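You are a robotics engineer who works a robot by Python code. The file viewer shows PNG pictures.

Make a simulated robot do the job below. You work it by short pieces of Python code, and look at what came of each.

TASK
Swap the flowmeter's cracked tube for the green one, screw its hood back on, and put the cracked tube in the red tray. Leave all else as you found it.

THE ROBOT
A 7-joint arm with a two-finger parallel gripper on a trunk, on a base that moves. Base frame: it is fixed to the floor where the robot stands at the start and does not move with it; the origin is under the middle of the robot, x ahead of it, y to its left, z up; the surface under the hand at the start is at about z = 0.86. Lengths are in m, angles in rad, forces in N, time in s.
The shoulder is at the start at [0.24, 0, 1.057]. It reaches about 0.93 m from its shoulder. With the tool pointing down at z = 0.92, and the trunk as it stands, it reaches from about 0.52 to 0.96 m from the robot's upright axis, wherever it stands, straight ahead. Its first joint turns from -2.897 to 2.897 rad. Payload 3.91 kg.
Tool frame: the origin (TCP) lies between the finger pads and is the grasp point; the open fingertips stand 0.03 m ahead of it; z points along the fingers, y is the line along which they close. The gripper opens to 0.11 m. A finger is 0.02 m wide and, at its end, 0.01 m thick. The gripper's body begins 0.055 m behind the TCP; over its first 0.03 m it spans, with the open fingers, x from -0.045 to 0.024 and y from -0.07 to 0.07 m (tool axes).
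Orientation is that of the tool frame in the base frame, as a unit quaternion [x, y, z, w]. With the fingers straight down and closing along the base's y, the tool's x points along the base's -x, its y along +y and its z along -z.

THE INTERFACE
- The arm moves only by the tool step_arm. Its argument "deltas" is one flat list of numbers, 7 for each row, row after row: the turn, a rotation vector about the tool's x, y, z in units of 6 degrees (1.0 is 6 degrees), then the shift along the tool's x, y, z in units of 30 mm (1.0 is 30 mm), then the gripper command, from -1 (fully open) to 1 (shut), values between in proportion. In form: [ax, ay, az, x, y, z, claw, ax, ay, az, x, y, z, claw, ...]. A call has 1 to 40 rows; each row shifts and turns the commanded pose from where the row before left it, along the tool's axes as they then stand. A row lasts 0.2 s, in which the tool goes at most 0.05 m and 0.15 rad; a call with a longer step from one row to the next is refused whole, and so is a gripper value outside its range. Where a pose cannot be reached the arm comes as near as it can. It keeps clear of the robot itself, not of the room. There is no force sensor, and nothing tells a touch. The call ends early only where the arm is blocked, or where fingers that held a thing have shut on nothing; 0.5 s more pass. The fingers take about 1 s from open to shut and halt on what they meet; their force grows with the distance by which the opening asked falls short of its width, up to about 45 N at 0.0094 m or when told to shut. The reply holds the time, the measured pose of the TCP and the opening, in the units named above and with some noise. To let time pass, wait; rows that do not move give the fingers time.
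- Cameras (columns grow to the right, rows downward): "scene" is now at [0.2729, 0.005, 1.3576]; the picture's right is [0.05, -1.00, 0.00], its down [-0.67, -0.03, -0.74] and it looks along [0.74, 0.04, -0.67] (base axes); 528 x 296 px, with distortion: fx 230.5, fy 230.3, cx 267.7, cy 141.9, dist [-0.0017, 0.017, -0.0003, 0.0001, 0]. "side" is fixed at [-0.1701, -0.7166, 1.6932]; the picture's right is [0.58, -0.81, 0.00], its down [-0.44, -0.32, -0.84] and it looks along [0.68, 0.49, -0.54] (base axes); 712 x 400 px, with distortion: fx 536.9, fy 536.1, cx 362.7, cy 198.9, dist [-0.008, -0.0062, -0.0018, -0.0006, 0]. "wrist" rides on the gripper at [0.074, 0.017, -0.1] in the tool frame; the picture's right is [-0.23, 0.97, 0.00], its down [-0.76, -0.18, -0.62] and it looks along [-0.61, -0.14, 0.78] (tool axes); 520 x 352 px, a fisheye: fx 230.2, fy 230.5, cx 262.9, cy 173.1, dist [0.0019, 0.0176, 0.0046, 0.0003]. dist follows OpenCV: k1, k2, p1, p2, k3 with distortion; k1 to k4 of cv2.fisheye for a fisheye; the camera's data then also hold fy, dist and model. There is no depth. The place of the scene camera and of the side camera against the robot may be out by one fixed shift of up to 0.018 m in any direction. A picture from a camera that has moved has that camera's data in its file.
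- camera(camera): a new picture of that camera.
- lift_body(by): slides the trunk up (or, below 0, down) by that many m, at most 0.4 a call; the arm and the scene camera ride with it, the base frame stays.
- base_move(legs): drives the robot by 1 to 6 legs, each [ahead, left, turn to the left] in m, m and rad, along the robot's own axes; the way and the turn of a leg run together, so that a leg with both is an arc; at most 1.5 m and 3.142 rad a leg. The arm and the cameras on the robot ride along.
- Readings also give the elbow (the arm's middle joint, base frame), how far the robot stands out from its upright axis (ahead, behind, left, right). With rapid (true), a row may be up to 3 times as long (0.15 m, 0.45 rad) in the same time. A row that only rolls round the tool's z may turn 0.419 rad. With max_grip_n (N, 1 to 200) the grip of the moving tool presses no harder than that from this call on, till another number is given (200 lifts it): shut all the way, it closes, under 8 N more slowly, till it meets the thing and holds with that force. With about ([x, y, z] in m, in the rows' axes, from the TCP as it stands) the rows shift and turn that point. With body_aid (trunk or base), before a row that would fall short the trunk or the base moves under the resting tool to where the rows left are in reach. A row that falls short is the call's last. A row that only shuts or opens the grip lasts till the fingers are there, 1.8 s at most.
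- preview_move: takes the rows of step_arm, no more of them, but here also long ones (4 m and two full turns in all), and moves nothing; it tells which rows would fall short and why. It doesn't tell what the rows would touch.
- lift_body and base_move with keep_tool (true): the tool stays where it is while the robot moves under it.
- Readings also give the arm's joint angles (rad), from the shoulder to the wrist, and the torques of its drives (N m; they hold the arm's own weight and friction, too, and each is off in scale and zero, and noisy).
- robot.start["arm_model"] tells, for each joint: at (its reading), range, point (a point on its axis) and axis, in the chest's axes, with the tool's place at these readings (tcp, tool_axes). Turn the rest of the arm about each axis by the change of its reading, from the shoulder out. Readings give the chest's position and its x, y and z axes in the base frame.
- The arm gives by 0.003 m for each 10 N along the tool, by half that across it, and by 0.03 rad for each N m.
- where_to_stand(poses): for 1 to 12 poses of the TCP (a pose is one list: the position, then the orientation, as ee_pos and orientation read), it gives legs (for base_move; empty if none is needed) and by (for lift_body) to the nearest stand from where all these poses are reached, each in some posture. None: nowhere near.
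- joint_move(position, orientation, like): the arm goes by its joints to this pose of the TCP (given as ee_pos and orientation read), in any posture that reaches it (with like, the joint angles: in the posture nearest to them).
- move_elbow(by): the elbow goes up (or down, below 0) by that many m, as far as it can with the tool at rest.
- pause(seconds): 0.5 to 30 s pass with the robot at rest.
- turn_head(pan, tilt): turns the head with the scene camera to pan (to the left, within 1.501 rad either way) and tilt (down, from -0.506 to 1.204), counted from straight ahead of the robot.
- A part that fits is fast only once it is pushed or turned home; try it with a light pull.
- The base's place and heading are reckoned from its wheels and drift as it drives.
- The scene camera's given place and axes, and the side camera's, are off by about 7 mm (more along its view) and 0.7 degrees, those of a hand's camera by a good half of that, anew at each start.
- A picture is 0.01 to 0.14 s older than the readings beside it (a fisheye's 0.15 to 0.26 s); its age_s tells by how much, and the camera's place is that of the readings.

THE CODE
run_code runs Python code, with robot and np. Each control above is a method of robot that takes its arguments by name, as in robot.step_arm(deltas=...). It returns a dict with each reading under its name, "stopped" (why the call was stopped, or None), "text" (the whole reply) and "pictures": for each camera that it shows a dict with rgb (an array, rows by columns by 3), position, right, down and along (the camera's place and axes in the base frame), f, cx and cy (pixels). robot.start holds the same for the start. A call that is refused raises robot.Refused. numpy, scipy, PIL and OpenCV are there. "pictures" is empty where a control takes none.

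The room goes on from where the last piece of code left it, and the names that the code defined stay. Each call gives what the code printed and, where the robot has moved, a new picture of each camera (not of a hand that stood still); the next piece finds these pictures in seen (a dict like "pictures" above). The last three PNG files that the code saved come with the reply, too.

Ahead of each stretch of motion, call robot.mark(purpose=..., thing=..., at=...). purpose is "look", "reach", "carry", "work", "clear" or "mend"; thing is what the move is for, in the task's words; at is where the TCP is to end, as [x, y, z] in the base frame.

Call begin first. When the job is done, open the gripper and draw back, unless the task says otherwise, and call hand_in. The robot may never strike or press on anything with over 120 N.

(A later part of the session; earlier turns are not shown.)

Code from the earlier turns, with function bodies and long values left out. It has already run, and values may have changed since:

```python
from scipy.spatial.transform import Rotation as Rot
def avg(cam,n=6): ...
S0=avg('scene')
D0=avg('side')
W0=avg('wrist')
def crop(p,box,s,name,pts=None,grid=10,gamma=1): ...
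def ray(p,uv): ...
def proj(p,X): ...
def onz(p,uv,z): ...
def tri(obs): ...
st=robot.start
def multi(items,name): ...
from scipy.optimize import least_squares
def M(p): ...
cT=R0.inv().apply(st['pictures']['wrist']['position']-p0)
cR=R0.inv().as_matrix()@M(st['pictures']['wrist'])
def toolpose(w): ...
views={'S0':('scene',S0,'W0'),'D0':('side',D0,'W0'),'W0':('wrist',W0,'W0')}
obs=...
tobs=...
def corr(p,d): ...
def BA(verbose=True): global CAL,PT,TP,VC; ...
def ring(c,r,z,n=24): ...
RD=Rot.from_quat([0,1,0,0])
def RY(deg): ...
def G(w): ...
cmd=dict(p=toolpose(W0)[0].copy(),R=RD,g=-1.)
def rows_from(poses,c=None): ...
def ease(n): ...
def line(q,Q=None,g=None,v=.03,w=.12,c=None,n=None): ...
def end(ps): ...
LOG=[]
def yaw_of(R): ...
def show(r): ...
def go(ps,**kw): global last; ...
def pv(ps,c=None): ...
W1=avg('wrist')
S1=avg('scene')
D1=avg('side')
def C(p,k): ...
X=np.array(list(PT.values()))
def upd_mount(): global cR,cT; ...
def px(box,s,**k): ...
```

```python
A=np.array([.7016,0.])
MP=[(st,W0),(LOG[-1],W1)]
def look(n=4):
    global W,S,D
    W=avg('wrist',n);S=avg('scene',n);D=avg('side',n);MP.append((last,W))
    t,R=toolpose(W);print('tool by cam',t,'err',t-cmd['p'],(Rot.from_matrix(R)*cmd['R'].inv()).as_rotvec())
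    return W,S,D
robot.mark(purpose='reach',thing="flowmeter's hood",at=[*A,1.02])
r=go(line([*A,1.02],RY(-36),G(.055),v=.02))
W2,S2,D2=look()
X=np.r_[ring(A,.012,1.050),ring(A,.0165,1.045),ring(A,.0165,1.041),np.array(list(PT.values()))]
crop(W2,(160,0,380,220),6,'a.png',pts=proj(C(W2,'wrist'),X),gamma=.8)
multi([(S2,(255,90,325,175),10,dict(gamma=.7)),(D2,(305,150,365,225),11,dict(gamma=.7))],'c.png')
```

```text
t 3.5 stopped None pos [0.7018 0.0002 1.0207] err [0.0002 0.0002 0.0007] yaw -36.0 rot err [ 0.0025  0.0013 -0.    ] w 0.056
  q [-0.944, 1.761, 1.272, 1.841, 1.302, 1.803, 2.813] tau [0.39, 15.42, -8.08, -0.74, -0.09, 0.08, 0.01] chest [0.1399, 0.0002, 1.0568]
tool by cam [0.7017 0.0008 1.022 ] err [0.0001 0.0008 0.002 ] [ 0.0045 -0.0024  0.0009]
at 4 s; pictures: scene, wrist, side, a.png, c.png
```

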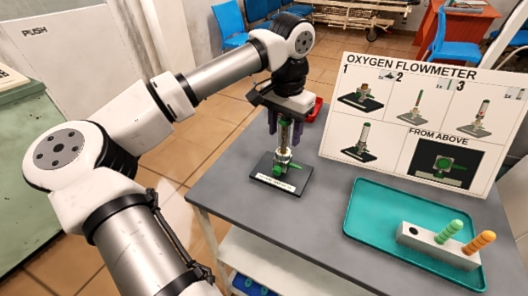

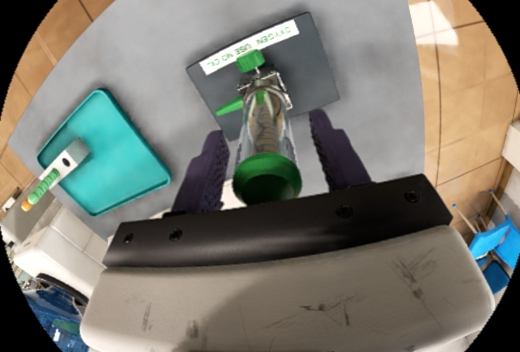

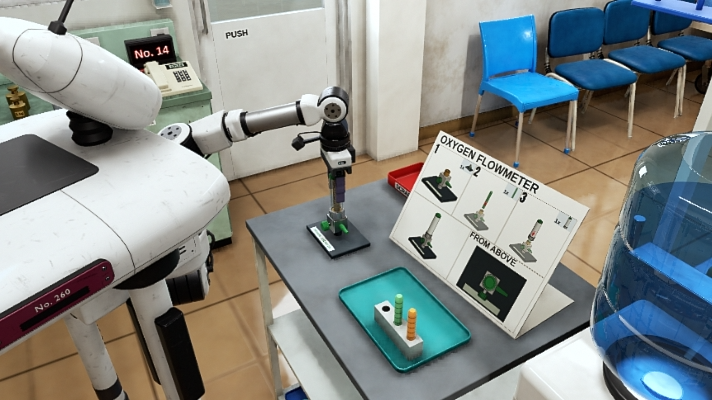

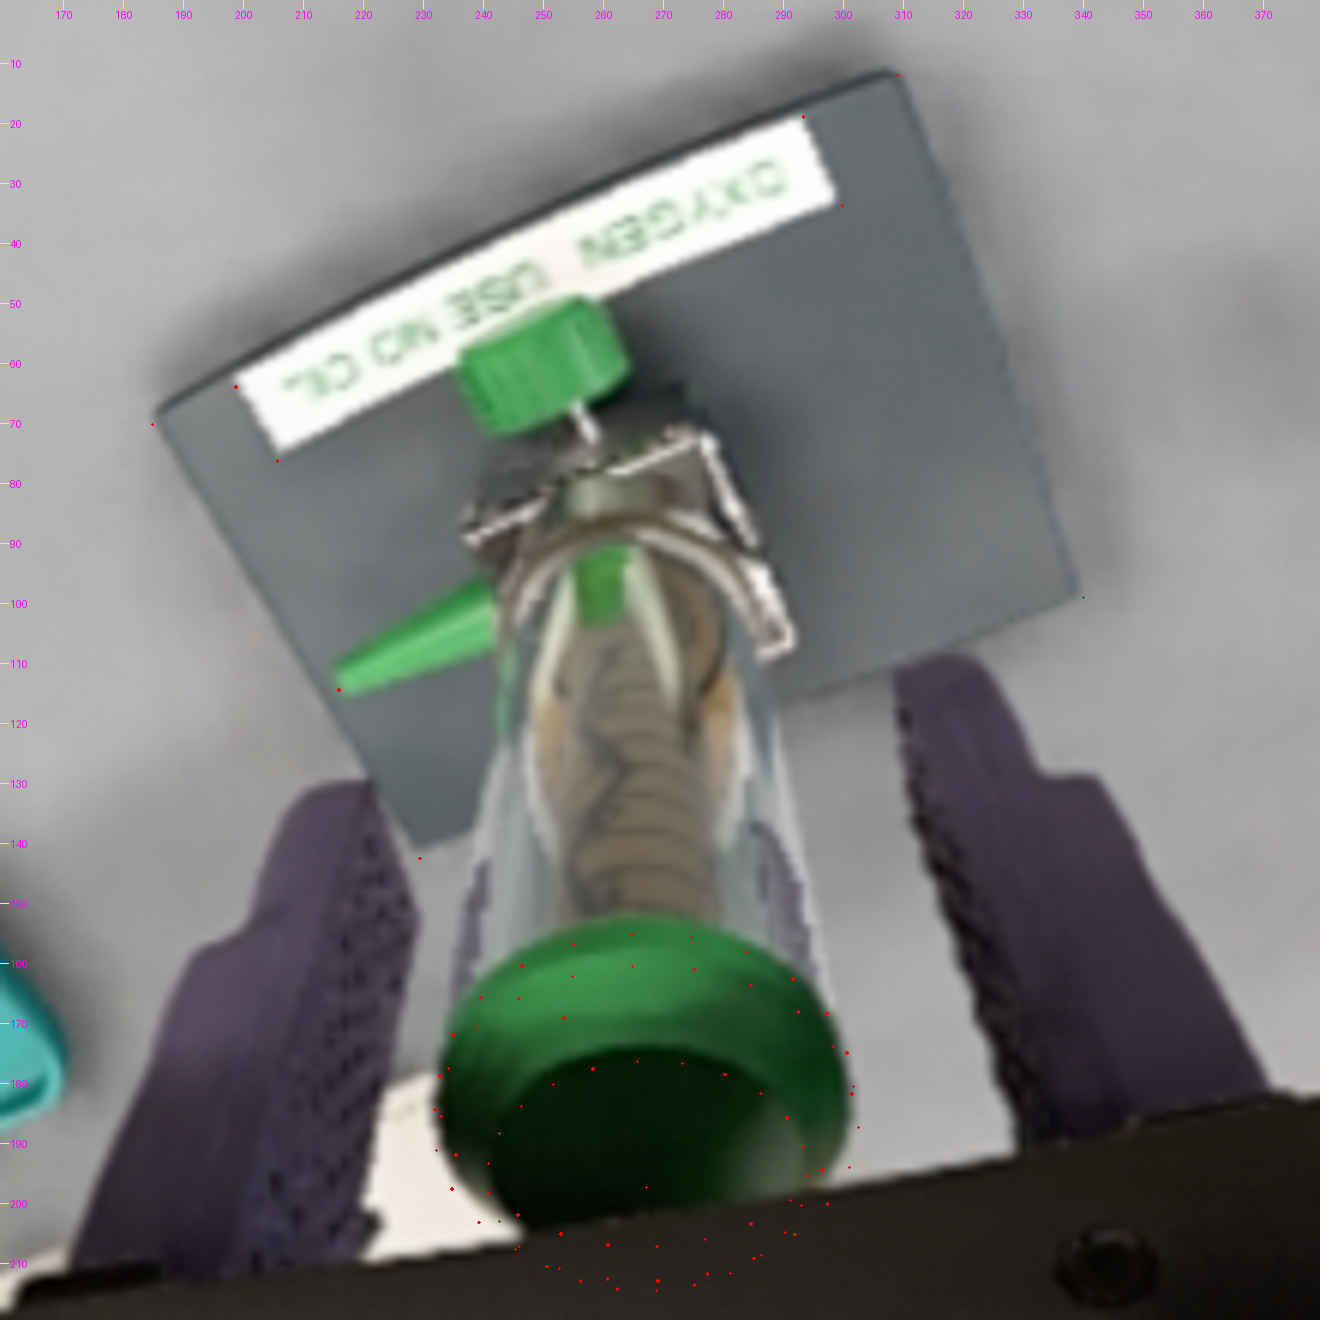

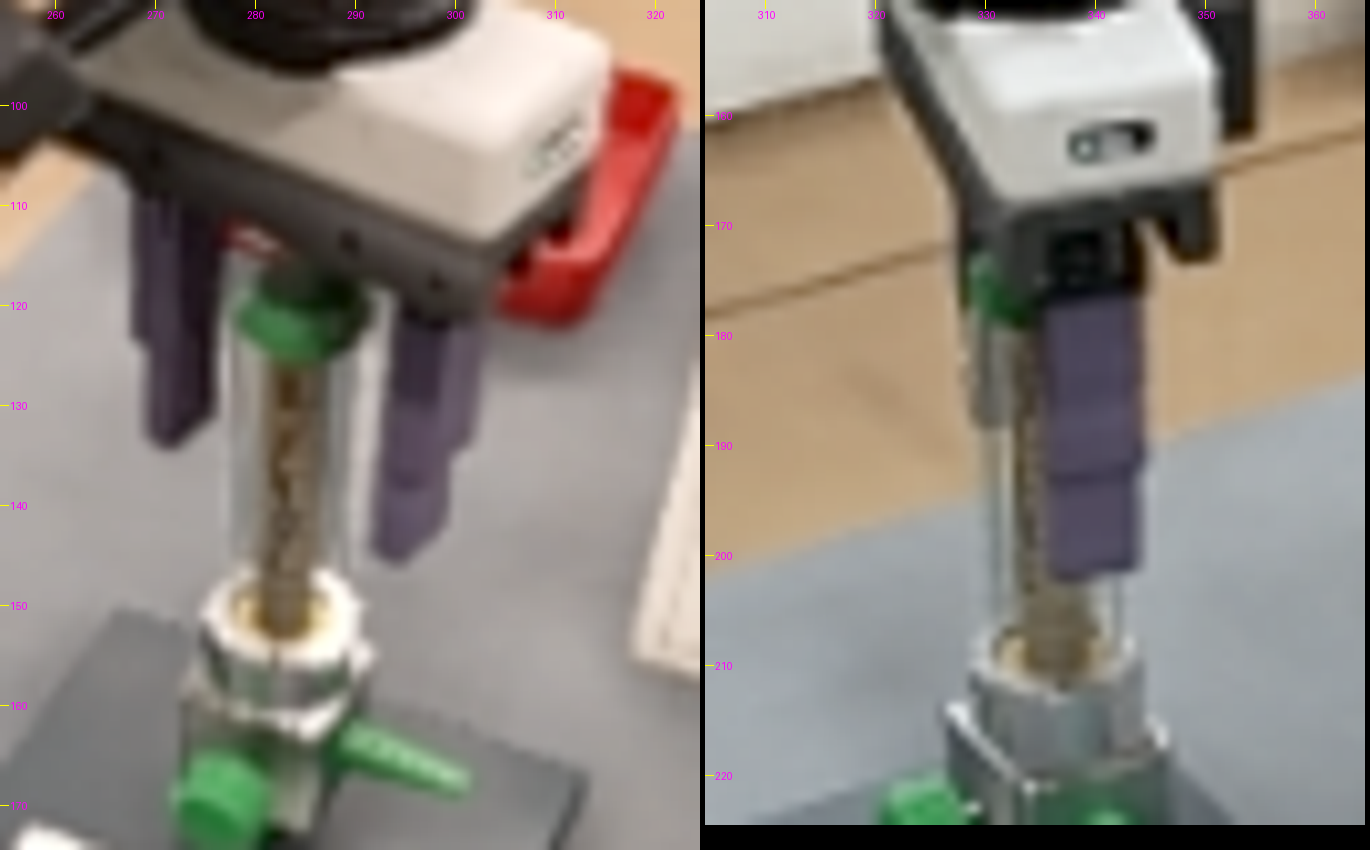

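```python
cT=np.array([.0735,.0173,-.101])
views.update(W2=('wrist',W2,'W2'),S2=('scene',S2,'W2'),D2=('side',D2,'W2'))
obs['W2']=px((160,0),6,pFR=(154,420),pBR=(420,852),pBL=(1080,594),pFL=(897,73),lFR=(235,377),lBR=(279,454),lFL=(802,114),lBL=(840,201),noz=(337,682))
tobs['W2']=px((160,0),6,tpp=(893,672),tmp=(373,779),tmm=(422,918))
tobs['W1']=px((195,15),8,tpp=(960,762),tmp=(170,928),tmm=(236,1110))
tobs['S2']=px((255,90),10,s3=(350,241),s4=(436,281),s2=(155,157))
tobs['S1']=px((255,80),10,s3=(430,18),s4=(540,41))
WID=dict(W0=.11,W1=.064,W2=.055)
CMD=dict(W0=(np.array([.5532,-.0461,1.145]),RD),W1=(np.array([.697,0,1.095]),RY(-20)),W2=(np.array([.7016,0,1.02]),RY(-36)))
READ=dict(W0=st,W1=LOG[0],W2=LOG[1])
def pl(box,s,L): return [(box[0]+u[0]/s-.5,box[1]+u[1]/s-.5) for u in L]
circ={'cap':[('W1',pl((195,15),8,[(603,768),(471,895),(735,885),(500,815),(700,805)])),('W2',pl((160,0),6,[(640,1046),(487,1165),(803,1150),(530,1085),(750,1078)]))]}
def prior_pose(w):
    t,R=toolpose(views[w][1]);r=READ[w]
    return (t+np.array(r['ee_pos'])+CMD[w][0])/3,Rot.concatenate([Rot.from_matrix(R),Rot.from_quat(r['orientation']),CMD[w][1]]).mean()
def wcam(p,t,R,cal=None):
    q=dict(p);q['position']=t+R@cT;q['right'],q['down'],q['along']=(R@cR).T
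    return corr(q,CAL['wrist'] if cal is None else cal)
def fixed(p,k):
    q=dict(p);b=S0 if k=='scene' else D0
    for a in('position','right','down','along'):q[a]=b[a]
    return q
def BA(verbose=True):
    global CAL,PT,TP,VC,POSE,RAD
    names=sorted({n for o in obs.values() for n in o if sum(n in oo for oo in obs.values())>1})
    X0=[PT[n] if n in PT else tri([(C(views[v][1],views[v][0]),o[n]) for v,o in obs.items() if n in o])[0] for n in names]
    ws=[v for v in views if views[v][0]=='wrist'];pp={w:prior_pose(w) for w in ws};cn=list(circ);o0=24+len(cn);o1=o0+6*len(ws)
    x0=np.r_[CAL['scene'],CAL['side'],CAL['wrist'],[.022,.0457,.025,-.0616,.03,.01],[.01]*len(cn),np.zeros(6*len(ws)),np.ravel(X0)]
    def un(x):
        cal=dict(scene=x[:6],side=x[6:12],wrist=x[12:18])
        po={w:(pp[w][0]+d[:3],(Rot.from_rotvec(d[3:])*pp[w][1]).as_matrix()) for w,d in zip(ws,x[o0:o1].reshape(-1,6))}
        cams={v:(wcam(p,*po[w],cal[k]) if k=='wrist' else corr(fixed(p,k),cal[k])) for v,(k,p,w) in views.items()}
        return cal,po,cams,dict(zip(names,x[o1:].reshape(-1,3)))
    def res(x,show=False):
        cal,po,cams,pt=un(x);r=[];sx,a,b,sz,tz,tw=x[18:24]
        for v,(k,p,w) in views.items():
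            h=WID[w]/2
            tp=dict(s1=[sx,a,sz],s2=[sx,b,sz],s3=[sx,-b,sz],s4=[sx,-a,sz],tpp=[tw,h,tz],tpm=[-tw,h,tz],tmp=[tw,-h,tz],tmm=[-tw,-h,tz])
            ns=[n for n in obs.get(v,{}) if n in pt];Xs=[pt[n] for n in ns];U=[obs[v][n] for n in ns]
            for n,u in tobs.get(v,{}).items(): ns.append(n);Xs.append(po[w][0]+po[w][1]@np.array(tp[n]));U.append(u)
            if ns:
                e=proj(cams[v],np.array(Xs))-np.array(U); r.append(e.ravel()/.35)
                if show: print(v,'rms',np.sqrt((e**2).mean()).round(2),{n:ee.round(1).tolist() for n,ee in zip(ns,e) if abs(ee).max()>.8})
        for i,n in enumerate(cn):
            for v,L in circ[n]:
                e=np.array([np.linalg.norm(onz(cams[v],u,pt[n][2])-pt[n])-x[24+i] for u in L]);r.append(e/.0002)
                if show:print(n,v,(e*1000).round(2))
        r.append((x[o0:o1].reshape(-1,6)/np.r_[[.0005]*3,[.002]*3]).ravel())
        r.append(cal['scene']/np.r_[[.012]*3,[.01]*3]);r.append(cal['side']/np.r_[[.012]*3,[.01]*3]);r.append(cal['wrist']/np.r_[[.004]*3,[.006]*3])
        r.append([(x[22]-.03)/.0007,(x[23]-.01)/.0005])
        for grp in (['pFR','pBR','pBL','pFL','lFL','lFR','lBL','lBR'],['hole','rBL','rFL','rFR'],['gtop','otop'],['cBL','cBR'],['kTL','kTR'],['kBL','kBR']):
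            z=np.array([pt[n][2] for n in grp]); r.append((z-z.mean())/.0005)
        return np.concatenate(r)
    s=least_squares(res,x0,loss='soft_l1',x_scale=.01,max_nfev=30)
    CAL,POSE,VC,PT=un(s.x); res(s.x,True);RAD=dict(zip(cn,s.x[24:o0]))
    sd=np.sqrt(np.diag(np.linalg.inv(s.jac.T@s.jac)))
    print(CAL,s.x[18:o0]); print('sd',sd[12:18])
    for w in ws:print(w,POSE[w][0],POSE[w][0]-CMD[w][0],(Rot.from_matrix(POSE[w][1])*CMD[w][1].inv()).as_rotvec())
    for n,e in zip(names,sd[o1:].reshape(-1,3)):
        if verbose is True or n in verbose: print(n,PT[n],e)
    print('plate centre',np.mean([PT[n] for n in['pFR','pBR','pBL','pFL']],0))
BA(['cap','hole','gtop','cBL','tFL'])
```

```text
S0 rms 0.2 {}
D0 rms 0.25 {}
W0 rms 0.24 {}
W1 rms 0.26 {}
S1 rms 0.34 {}
D1 rms 0.11 {}
W2 rms 0.4 {'tpp': [-1.5, -0.2], 'tmm': [0.9, 0.0]}
S2 rms 0.16 {}
cap W1 [ 0.1   0.03 -0.09 -0.06  0.02]
cap W2 [ 0.17 -0.04  0.1  -0.06 -0.15]
{'scene': array([-0.0192, -0.0024,  0.0083,  0.0021,  0.0115,  0.0048]), 'side': array([-0.0012, -0.0066,  0.0165,  0.0023, -0.0049,  0.0013]), 'wrist': array([-0.0025,  0.0028,  0.0024, -0.0055,  0.0005, -0.001 ])} [ 0.0221  0.0456  0.025  -0.0615  0.03    0.0095  0.0119]
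sd [0.0002 0.0007 0.0006 0.0034 0.0016 0.0013]
W0 [ 0.5534 -0.0462  1.1448] [ 0.0002 -0.0001 -0.0002] [ 0.0024 -0.0009 -0.0006]
W1 [ 0.697  -0.0003  1.095 ] [ 0.     -0.0003  0.    ] [-0.0034  0.0016 -0.0016]
W2 [0.7015 0.0005 1.0217] [-0.0001  0.0005  0.0017] [ 0.0022 -0.001   0.0012]
cBL [ 0.775  -0.1089  0.8597] [0.0013 0.001  0.0021]
cap [ 0.7014 -0.0004  1.0482] [0.0006 0.0005 0.0013]
gtop [ 0.5056 -0.3089  0.9708] [0.001  0.0015 0.0014]
hole [ 0.5238 -0.2684  0.8993] [0.001  0.0013 0.0016]
tFL [0.6166 0.2491 0.8566] [0.0017 0.0021 0.0035]
plate centre [ 0.7013 -0.0002  0.8696]
at 4 s; pictures: none, as the robot has not moved
```

```python
robot.mark(purpose='work',thing="flowmeter's hood",at=[*A,1.023])
A=np.array([.7015,-.0003])
r=go([(np.r_[A,1.02],cmd['R'],cmd['g']),(np.r_[A,1.02],cmd['R'],1.)][1:],max_grip_n=40) if False else go([(cmd['p'],cmd['R'],1.)],max_grip_n=40)
W3,S3,D3=look()
YAW=-36.
def turn(deg,dz,step=15,g=None):
    global YAW
    n=1
    while np.diff(np.r_[0,ease(n)]).max()*abs(deg)>step:n+=1
    ps=[(cmd['p']+[0,0,dz*s],RY(YAW+deg*s),cmd['g'] if g is None else g) for s in ease(n)]
    return ps
r=go(turn(64,.0005,8.4));YAW+=64
W4,S4,D4=look()
multi([(S3,(245,100,320,200),8),(S4,(245,100,320,200),8)],'a.png')
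multi([(D3,(300,170,375,262),9),(D4,(300,170,375,262),9)],'b.png')
multi([(W3,(190,40,350,215),4),(W4,(190,40,350,215),4)],'c.png')
```

```text
t 4.9 stopped None pos [ 0.7025 -0.0017  1.0211] err [ 0.0009 -0.0017  0.0011] yaw -36.1 rot err [ 0.0019 -0.0006 -0.0019] w 0.032
  q [-0.942, 1.761, 1.272, 1.843, 1.3, 1.803, 2.812] tau [0.08, 15.52, -8.4, -2.15, 0.44, -0.11, 0.07] chest [0.1397, 0.0002, 1.0568]
tool by cam [ 0.7015 -0.0005  1.0203] err [-0.0001 -0.0005  0.0003] [ 0.0028 -0.0015 -0.0004]
t 7.2 stopped None pos [ 0.7013 -0.0003  1.0219] err [-0.0003 -0.0003  0.0014] yaw 27.5 rot err [ 0.0029  0.0049 -0.008 ] w 0.0319
  q [-0.97, 1.864, 1.347, 1.838, 1.222, 1.703, 1.738] tau [1.74, 15.4, -8.27, -3.05, 0.58, -0.79, 0.0] chest [0.1395, 0.0004, 1.0568]
tool by cam [0.7018 0.     1.0222] err [0.0002 0.     0.0017] [ 0.004   0.005  -0.0071]
at 7 s; pictures: scene, wrist, side, a.png, b.png, c.png
```

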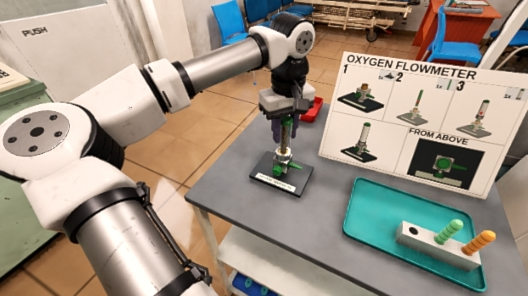

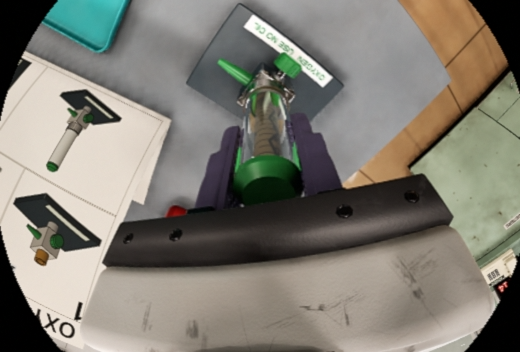

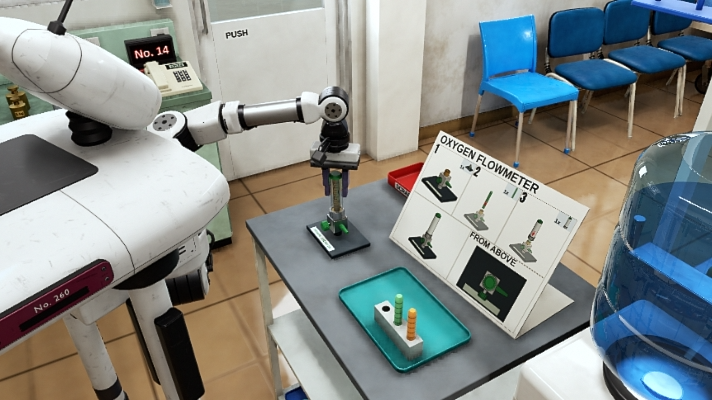

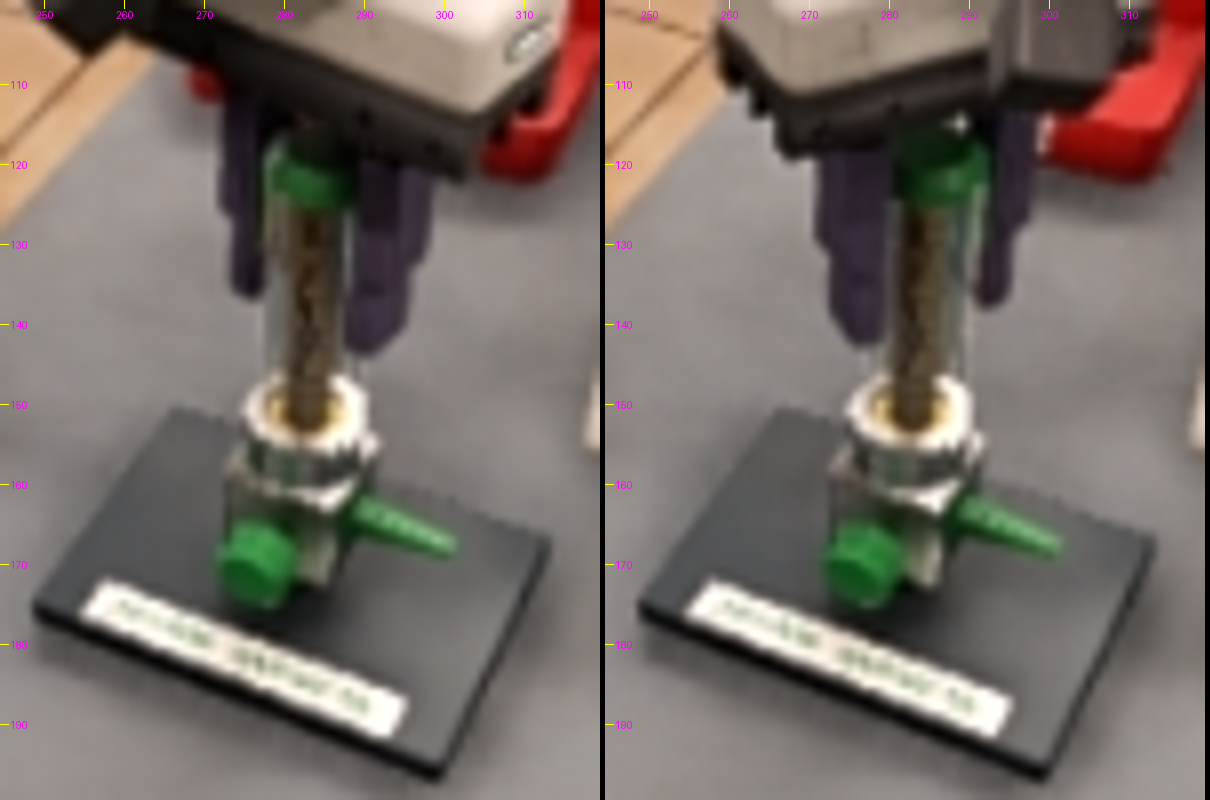

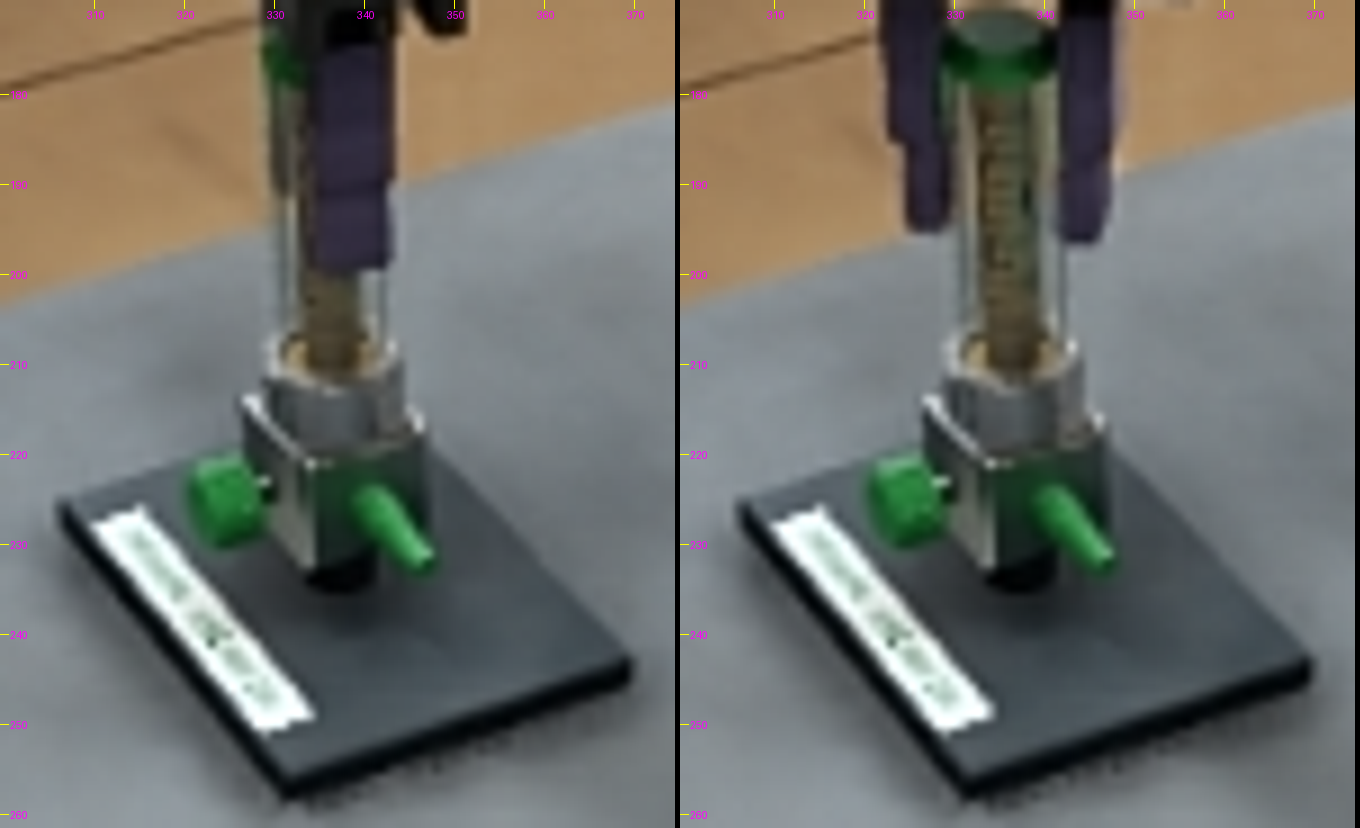

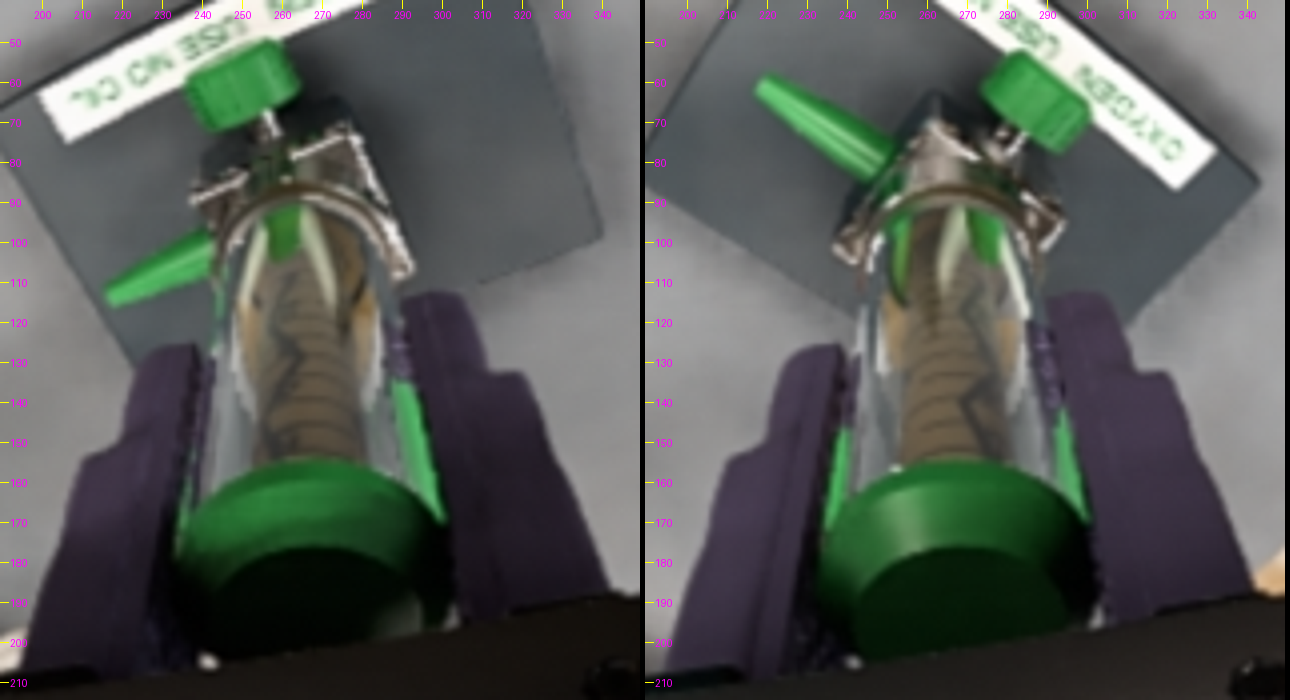

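```python
ps=turn(255,.004,18)
r=pv(ps)
if r.get('every row is in reach') is not None and 'every row' in r['text']:
    r=go(ps);YAW+=255
    W5,S5,D5=look()
    multi([(S3,(255,110,315,180),10),(S5,(255,110,315,180),10)],'a.png')
    multi([(D3,(310,170,365,240),11),(D5,(310,170,365,240),11)],'b.png')
    multi([(W3,(190,40,350,215),4),(W5,(190,40,350,215),4)],'c.png')
```

```text
every row is in reach
t 10.9 stopped None pos [ 0.7016 -0.0016  1.0215] err [ 0.     -0.0016 -0.003 ] yaw -76.9 rot err [-0.0003  0.0028  0.0013] w 0.0319
  q [-0.995, 1.984, 1.428, 1.84, 1.133, 1.592, -2.677] tau [-2.06, 16.88, -9.77, -5.24, 1.11, 0.31, 0.04] chest [0.14, -0.0, 1.0567]
tool by cam [ 0.7022 -0.0021  1.0234] err [ 0.0006 -0.0021 -0.0011] [-0.0002  0.0006 -0.    ]
at 11 s; pictures: scene, wrist, side, a.png, b.png, c.png
```

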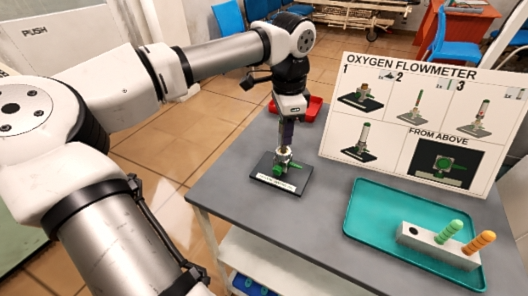

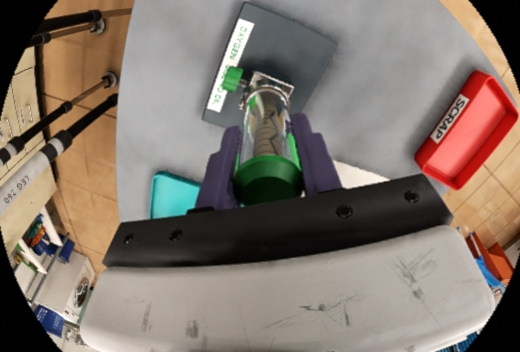

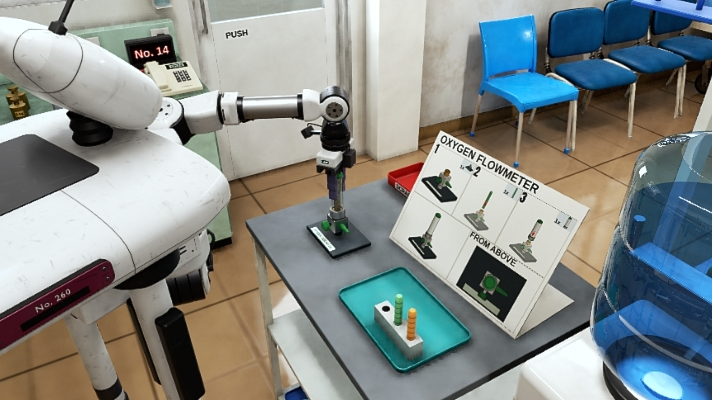

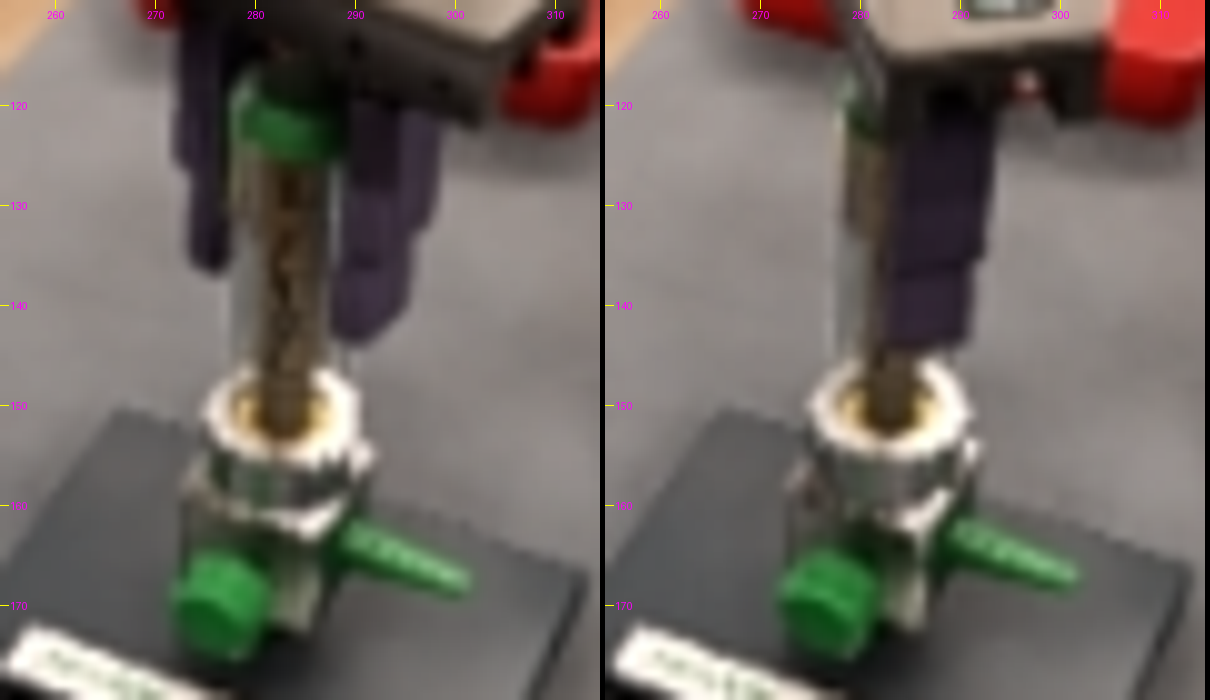

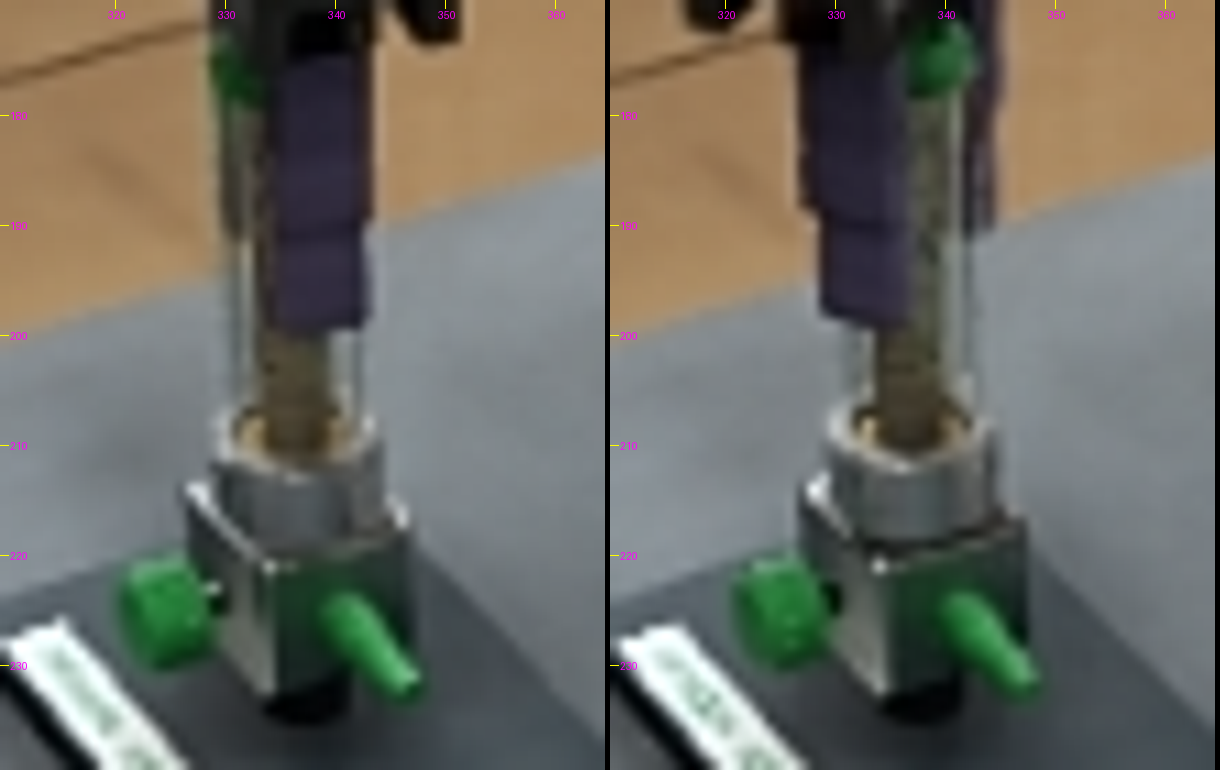

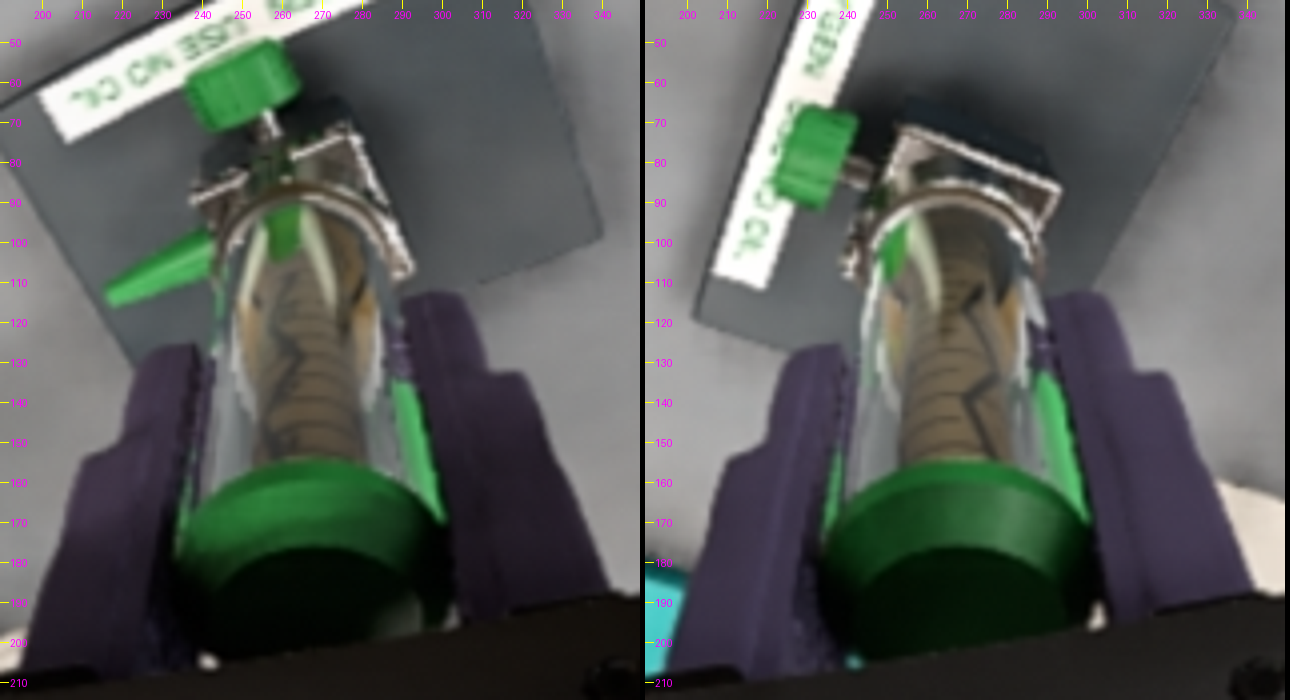

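```python
r=go(turn(13,.002,8));YAW+=13
W6,S6,D6=look()
multi([(D3,(315,190,360,260),10),(D5,(315,190,360,260),10),(D6,(315,190,360,260),10)],'b.png')
```

```text
t 11.7 stopped None pos [ 0.7018 -0.0007  1.0226] err [ 0.0002 -0.0007 -0.0039] yaw -64.4 rot err [-0.0068  0.0042 -0.0074] w 0.0319
  q [-1.0, 2.018, 1.45, 1.836, 1.103, 1.56, -2.878] tau [-1.44, 17.62, -10.93, -5.31, 0.75, 0.19, -0.01] chest [0.1404, 0.0001, 1.0566]
tool by cam [ 0.7024 -0.0016  1.0232] err [ 0.0008 -0.0016 -0.0033] [-0.0057  0.0023 -0.0064]
at 12 s; pictures: scene, wrist, side, b.png
```

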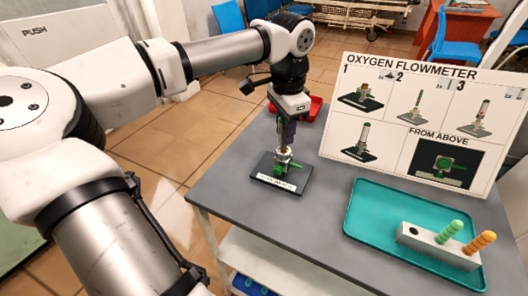

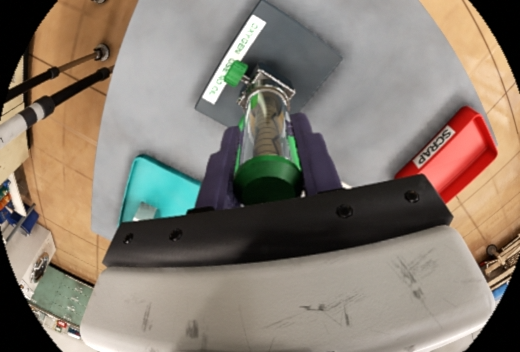

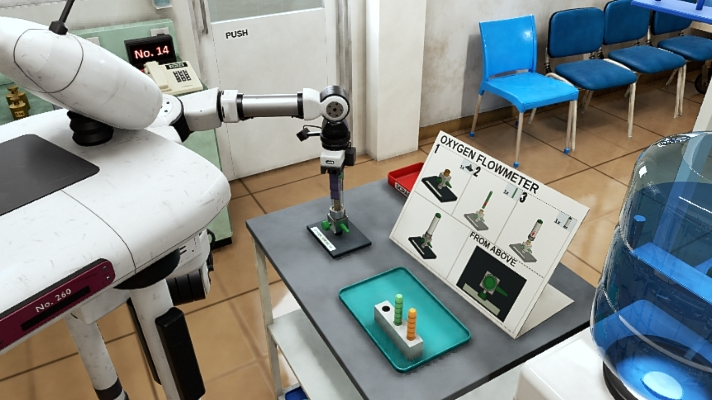

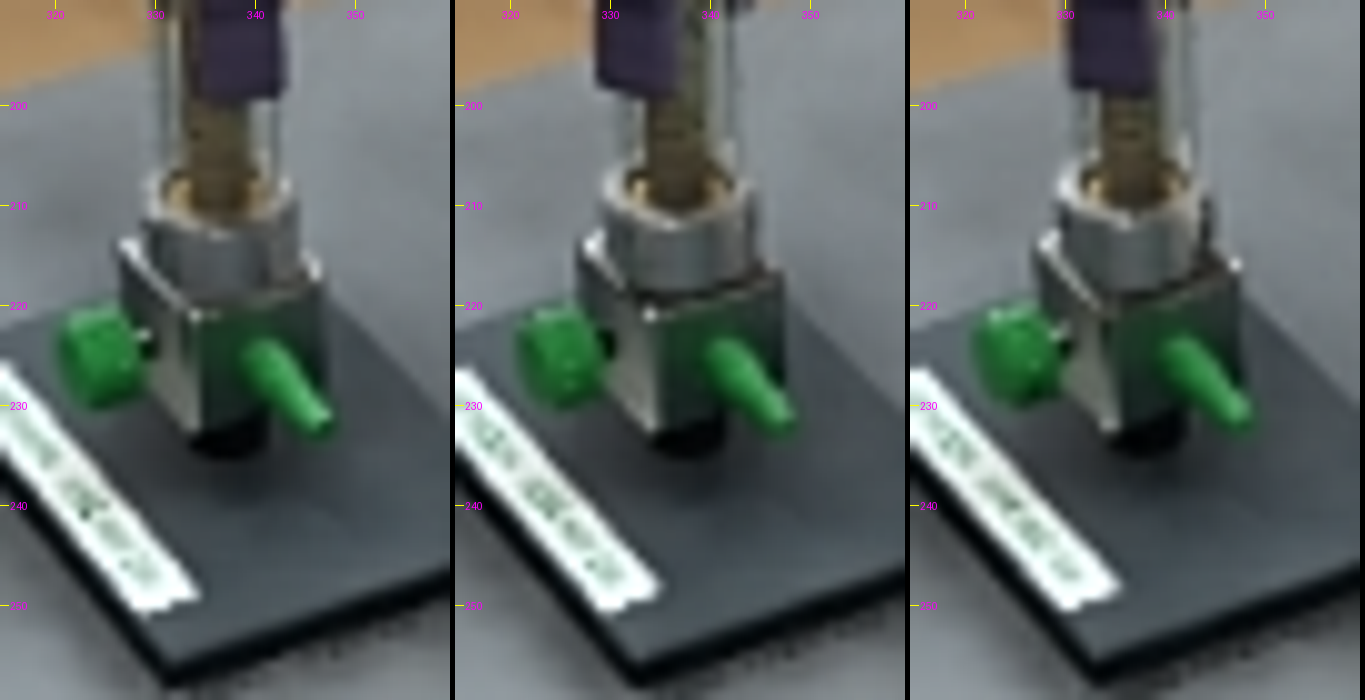

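```python
from scipy.ndimage import map_coordinates,gaussian_filter
PC=np.mean([PT[n] for n in['pFR','pBR','pBL','pFL']],0)
ex=(PT['pBR']+PT['pBL']-PT['pFR']-PT['pFL']);ex[2]=0;LX=np.linalg.norm(ex)/2;ex/=np.linalg.norm(ex);ey=np.cross([0,0,1],ex);LY=np.linalg.norm(PT['pFL']+PT['pBL']-PT['pFR']-PT['pBR'])/2
print(PC,LX,LY,np.degrees(np.arctan2(ex[1],ex[0])))
gx,gy=np.meshgrid(np.arange(-.062,.0621,.001),np.arange(-.082,.0821,.001))
def gray(p,s=.6): return gaussian_filter(p['rgb'].astype(float).mean(2),s)
def samp(I,uv): return map_coordinates(I,[uv[:,1],uv[:,0]],order=1,mode='nearest')
def plate_shift(Dn,Sn=None):
    m=(gx<-.036)|(gy<-.055)
    L=gx[m][:,None]*ex+gy[m][:,None]*ey
    out=[]
    for ref,cur,cam in [(D1,Dn,VC['D1'])]+([(S2,Sn,VC['S2'])] if Sn is not None else []):
        a=samp(gray(ref),proj(cam,PC+L));I=gray(cur)
        f=lambda x:samp(I,proj(cam,PC+[x[0]/1000,x[1]/1000,0]+Rot.from_euler('z',x[2],degrees=True).apply(L)))*x[3]+x[4]-a
        out.append(least_squares(f,[0.1,0.1,0.1,1,0.1],loss='soft_l1',f_scale=5).x[:3].round(2))
    return out
for d,s in[(D3,S3),(D4,S4),(D5,S5),(D6,S6)]:print(plate_shift(d,s))
crop(W6,(170,0,370,210),6,'a.png',pts=proj(C(W6,'wrist'),np.array(list(PT.values()))))
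```

```text
[ 0.7013 -0.0002  0.8696] 0.10659163351254304 0.1476103578188986 -24.452661470594784
[array([0.01, 0.  , 0.02]), array([ 0.05, -0.03,  0.05])]
[array([0.08, 0.06, 0.03]), array([ 0.14, -0.11,  0.11])]
[array([ 1.06, -0.62,  0.92]), array([ 0.85, -0.58,  0.78])]
[array([ 2.05, -0.41,  1.49]), array([ 1.69, -0.95,  1.62])]
at 12 s; pictures: a.png
```

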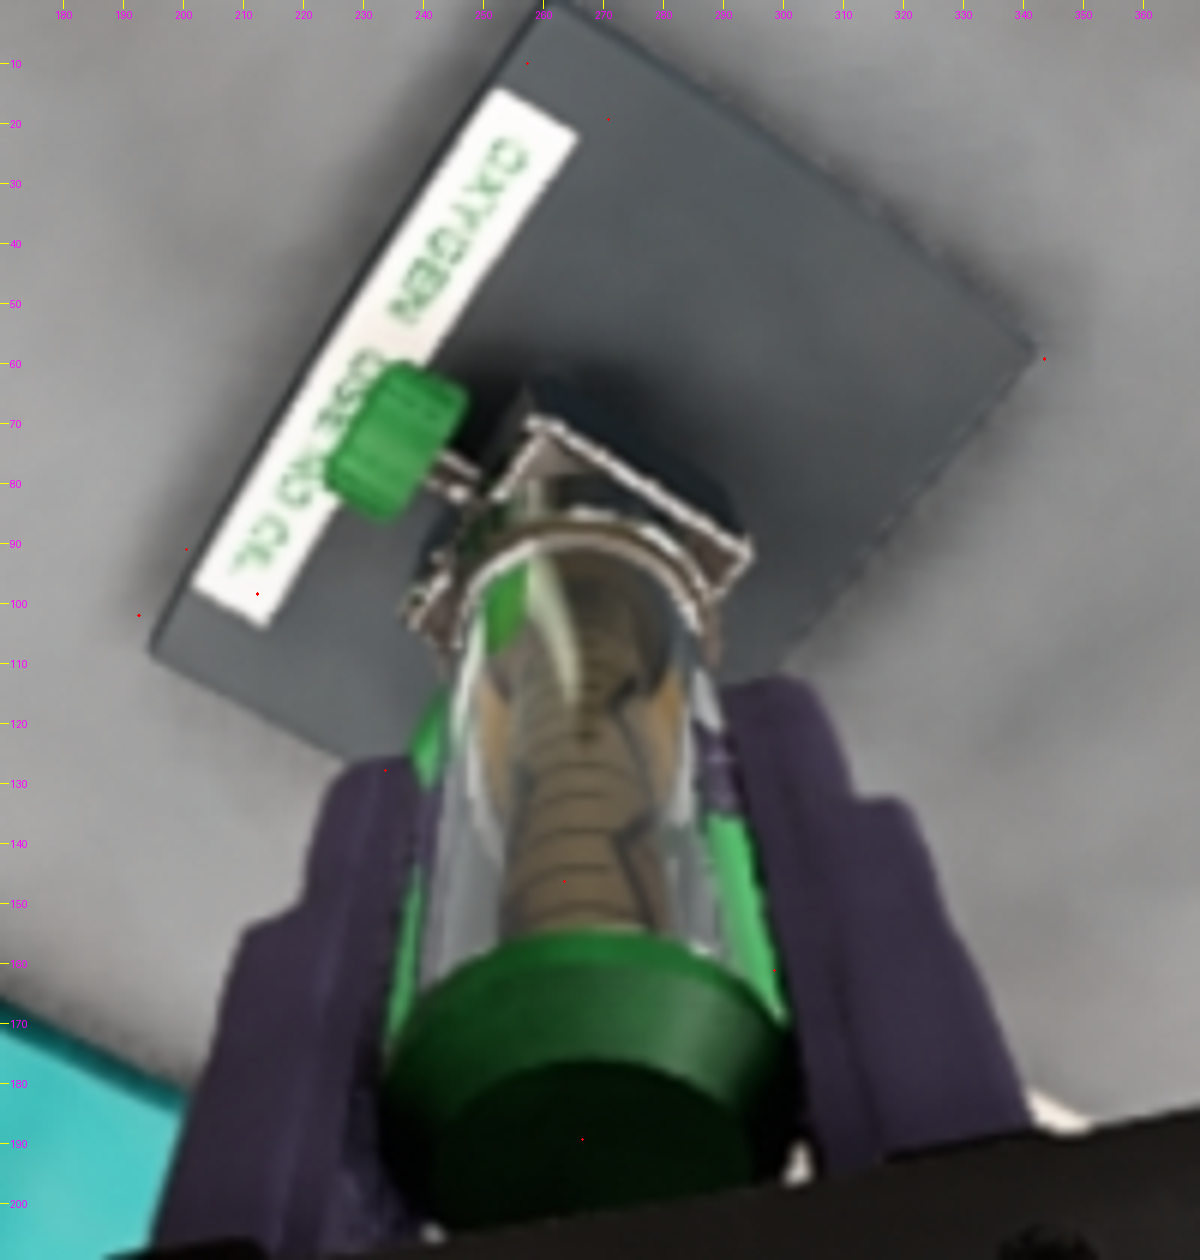

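```python
UNS=332
robot.mark(purpose='work',thing="flowmeter's hood",at=[.703,-.0008,1.0225])
p=np.array([.7018,-.0005,1.0222])
r=go([(p,cmd['R'],1.),(p,cmd['R'],G(.048))])
r=go(turn(-326,0,23));YAW-=326
W7,S7,D7=look()
print(plate_shift(D7,S7))
crop(W7,(160,0,380,220),6,'a.png',pts=proj(C(W7,'wrist'),np.array(list(PT.values()))),gamma=.8)
```

```text
t 12.4 stopped None pos [ 0.7037 -0.      1.0235] err [0.0019 0.0005 0.0013] yaw -64.0 rot err [ 0.0021  0.0034 -0.0002] w 0.0479
  q [-0.995, 2.021, 1.456, 1.831, 1.107, 1.562, -2.887] tau [0.89, 14.54, -7.48, -3.04, -0.06, 0.24, 0.04] chest [0.14, 0.0004, 1.057]
t 16.0 stopped None pos [ 0.702  -0.0011  1.0223] err [ 0.0002 -0.0006  0.0001] yaw -30.1 rot err [-0.0044 -0.0009 -0.0022] w 0.0479
  q [-0.948, 1.78, 1.285, 1.838, 1.285, 1.782, 2.716] tau [0.88, 16.13, -8.48, -0.99, 0.07, 0.22, 0.08] chest [0.1399, 0.0002, 1.0571]
tool by cam [ 0.7021 -0.0016  1.0219] err [ 0.0003 -0.0011 -0.0003] [-0.0041 -0.0039 -0.0022]
[array([ 1.17, -1.33,  1.23]), array([ 0.91, -1.25,  1.35])]
at 16 s; pictures: scene, wrist, side, a.png
```

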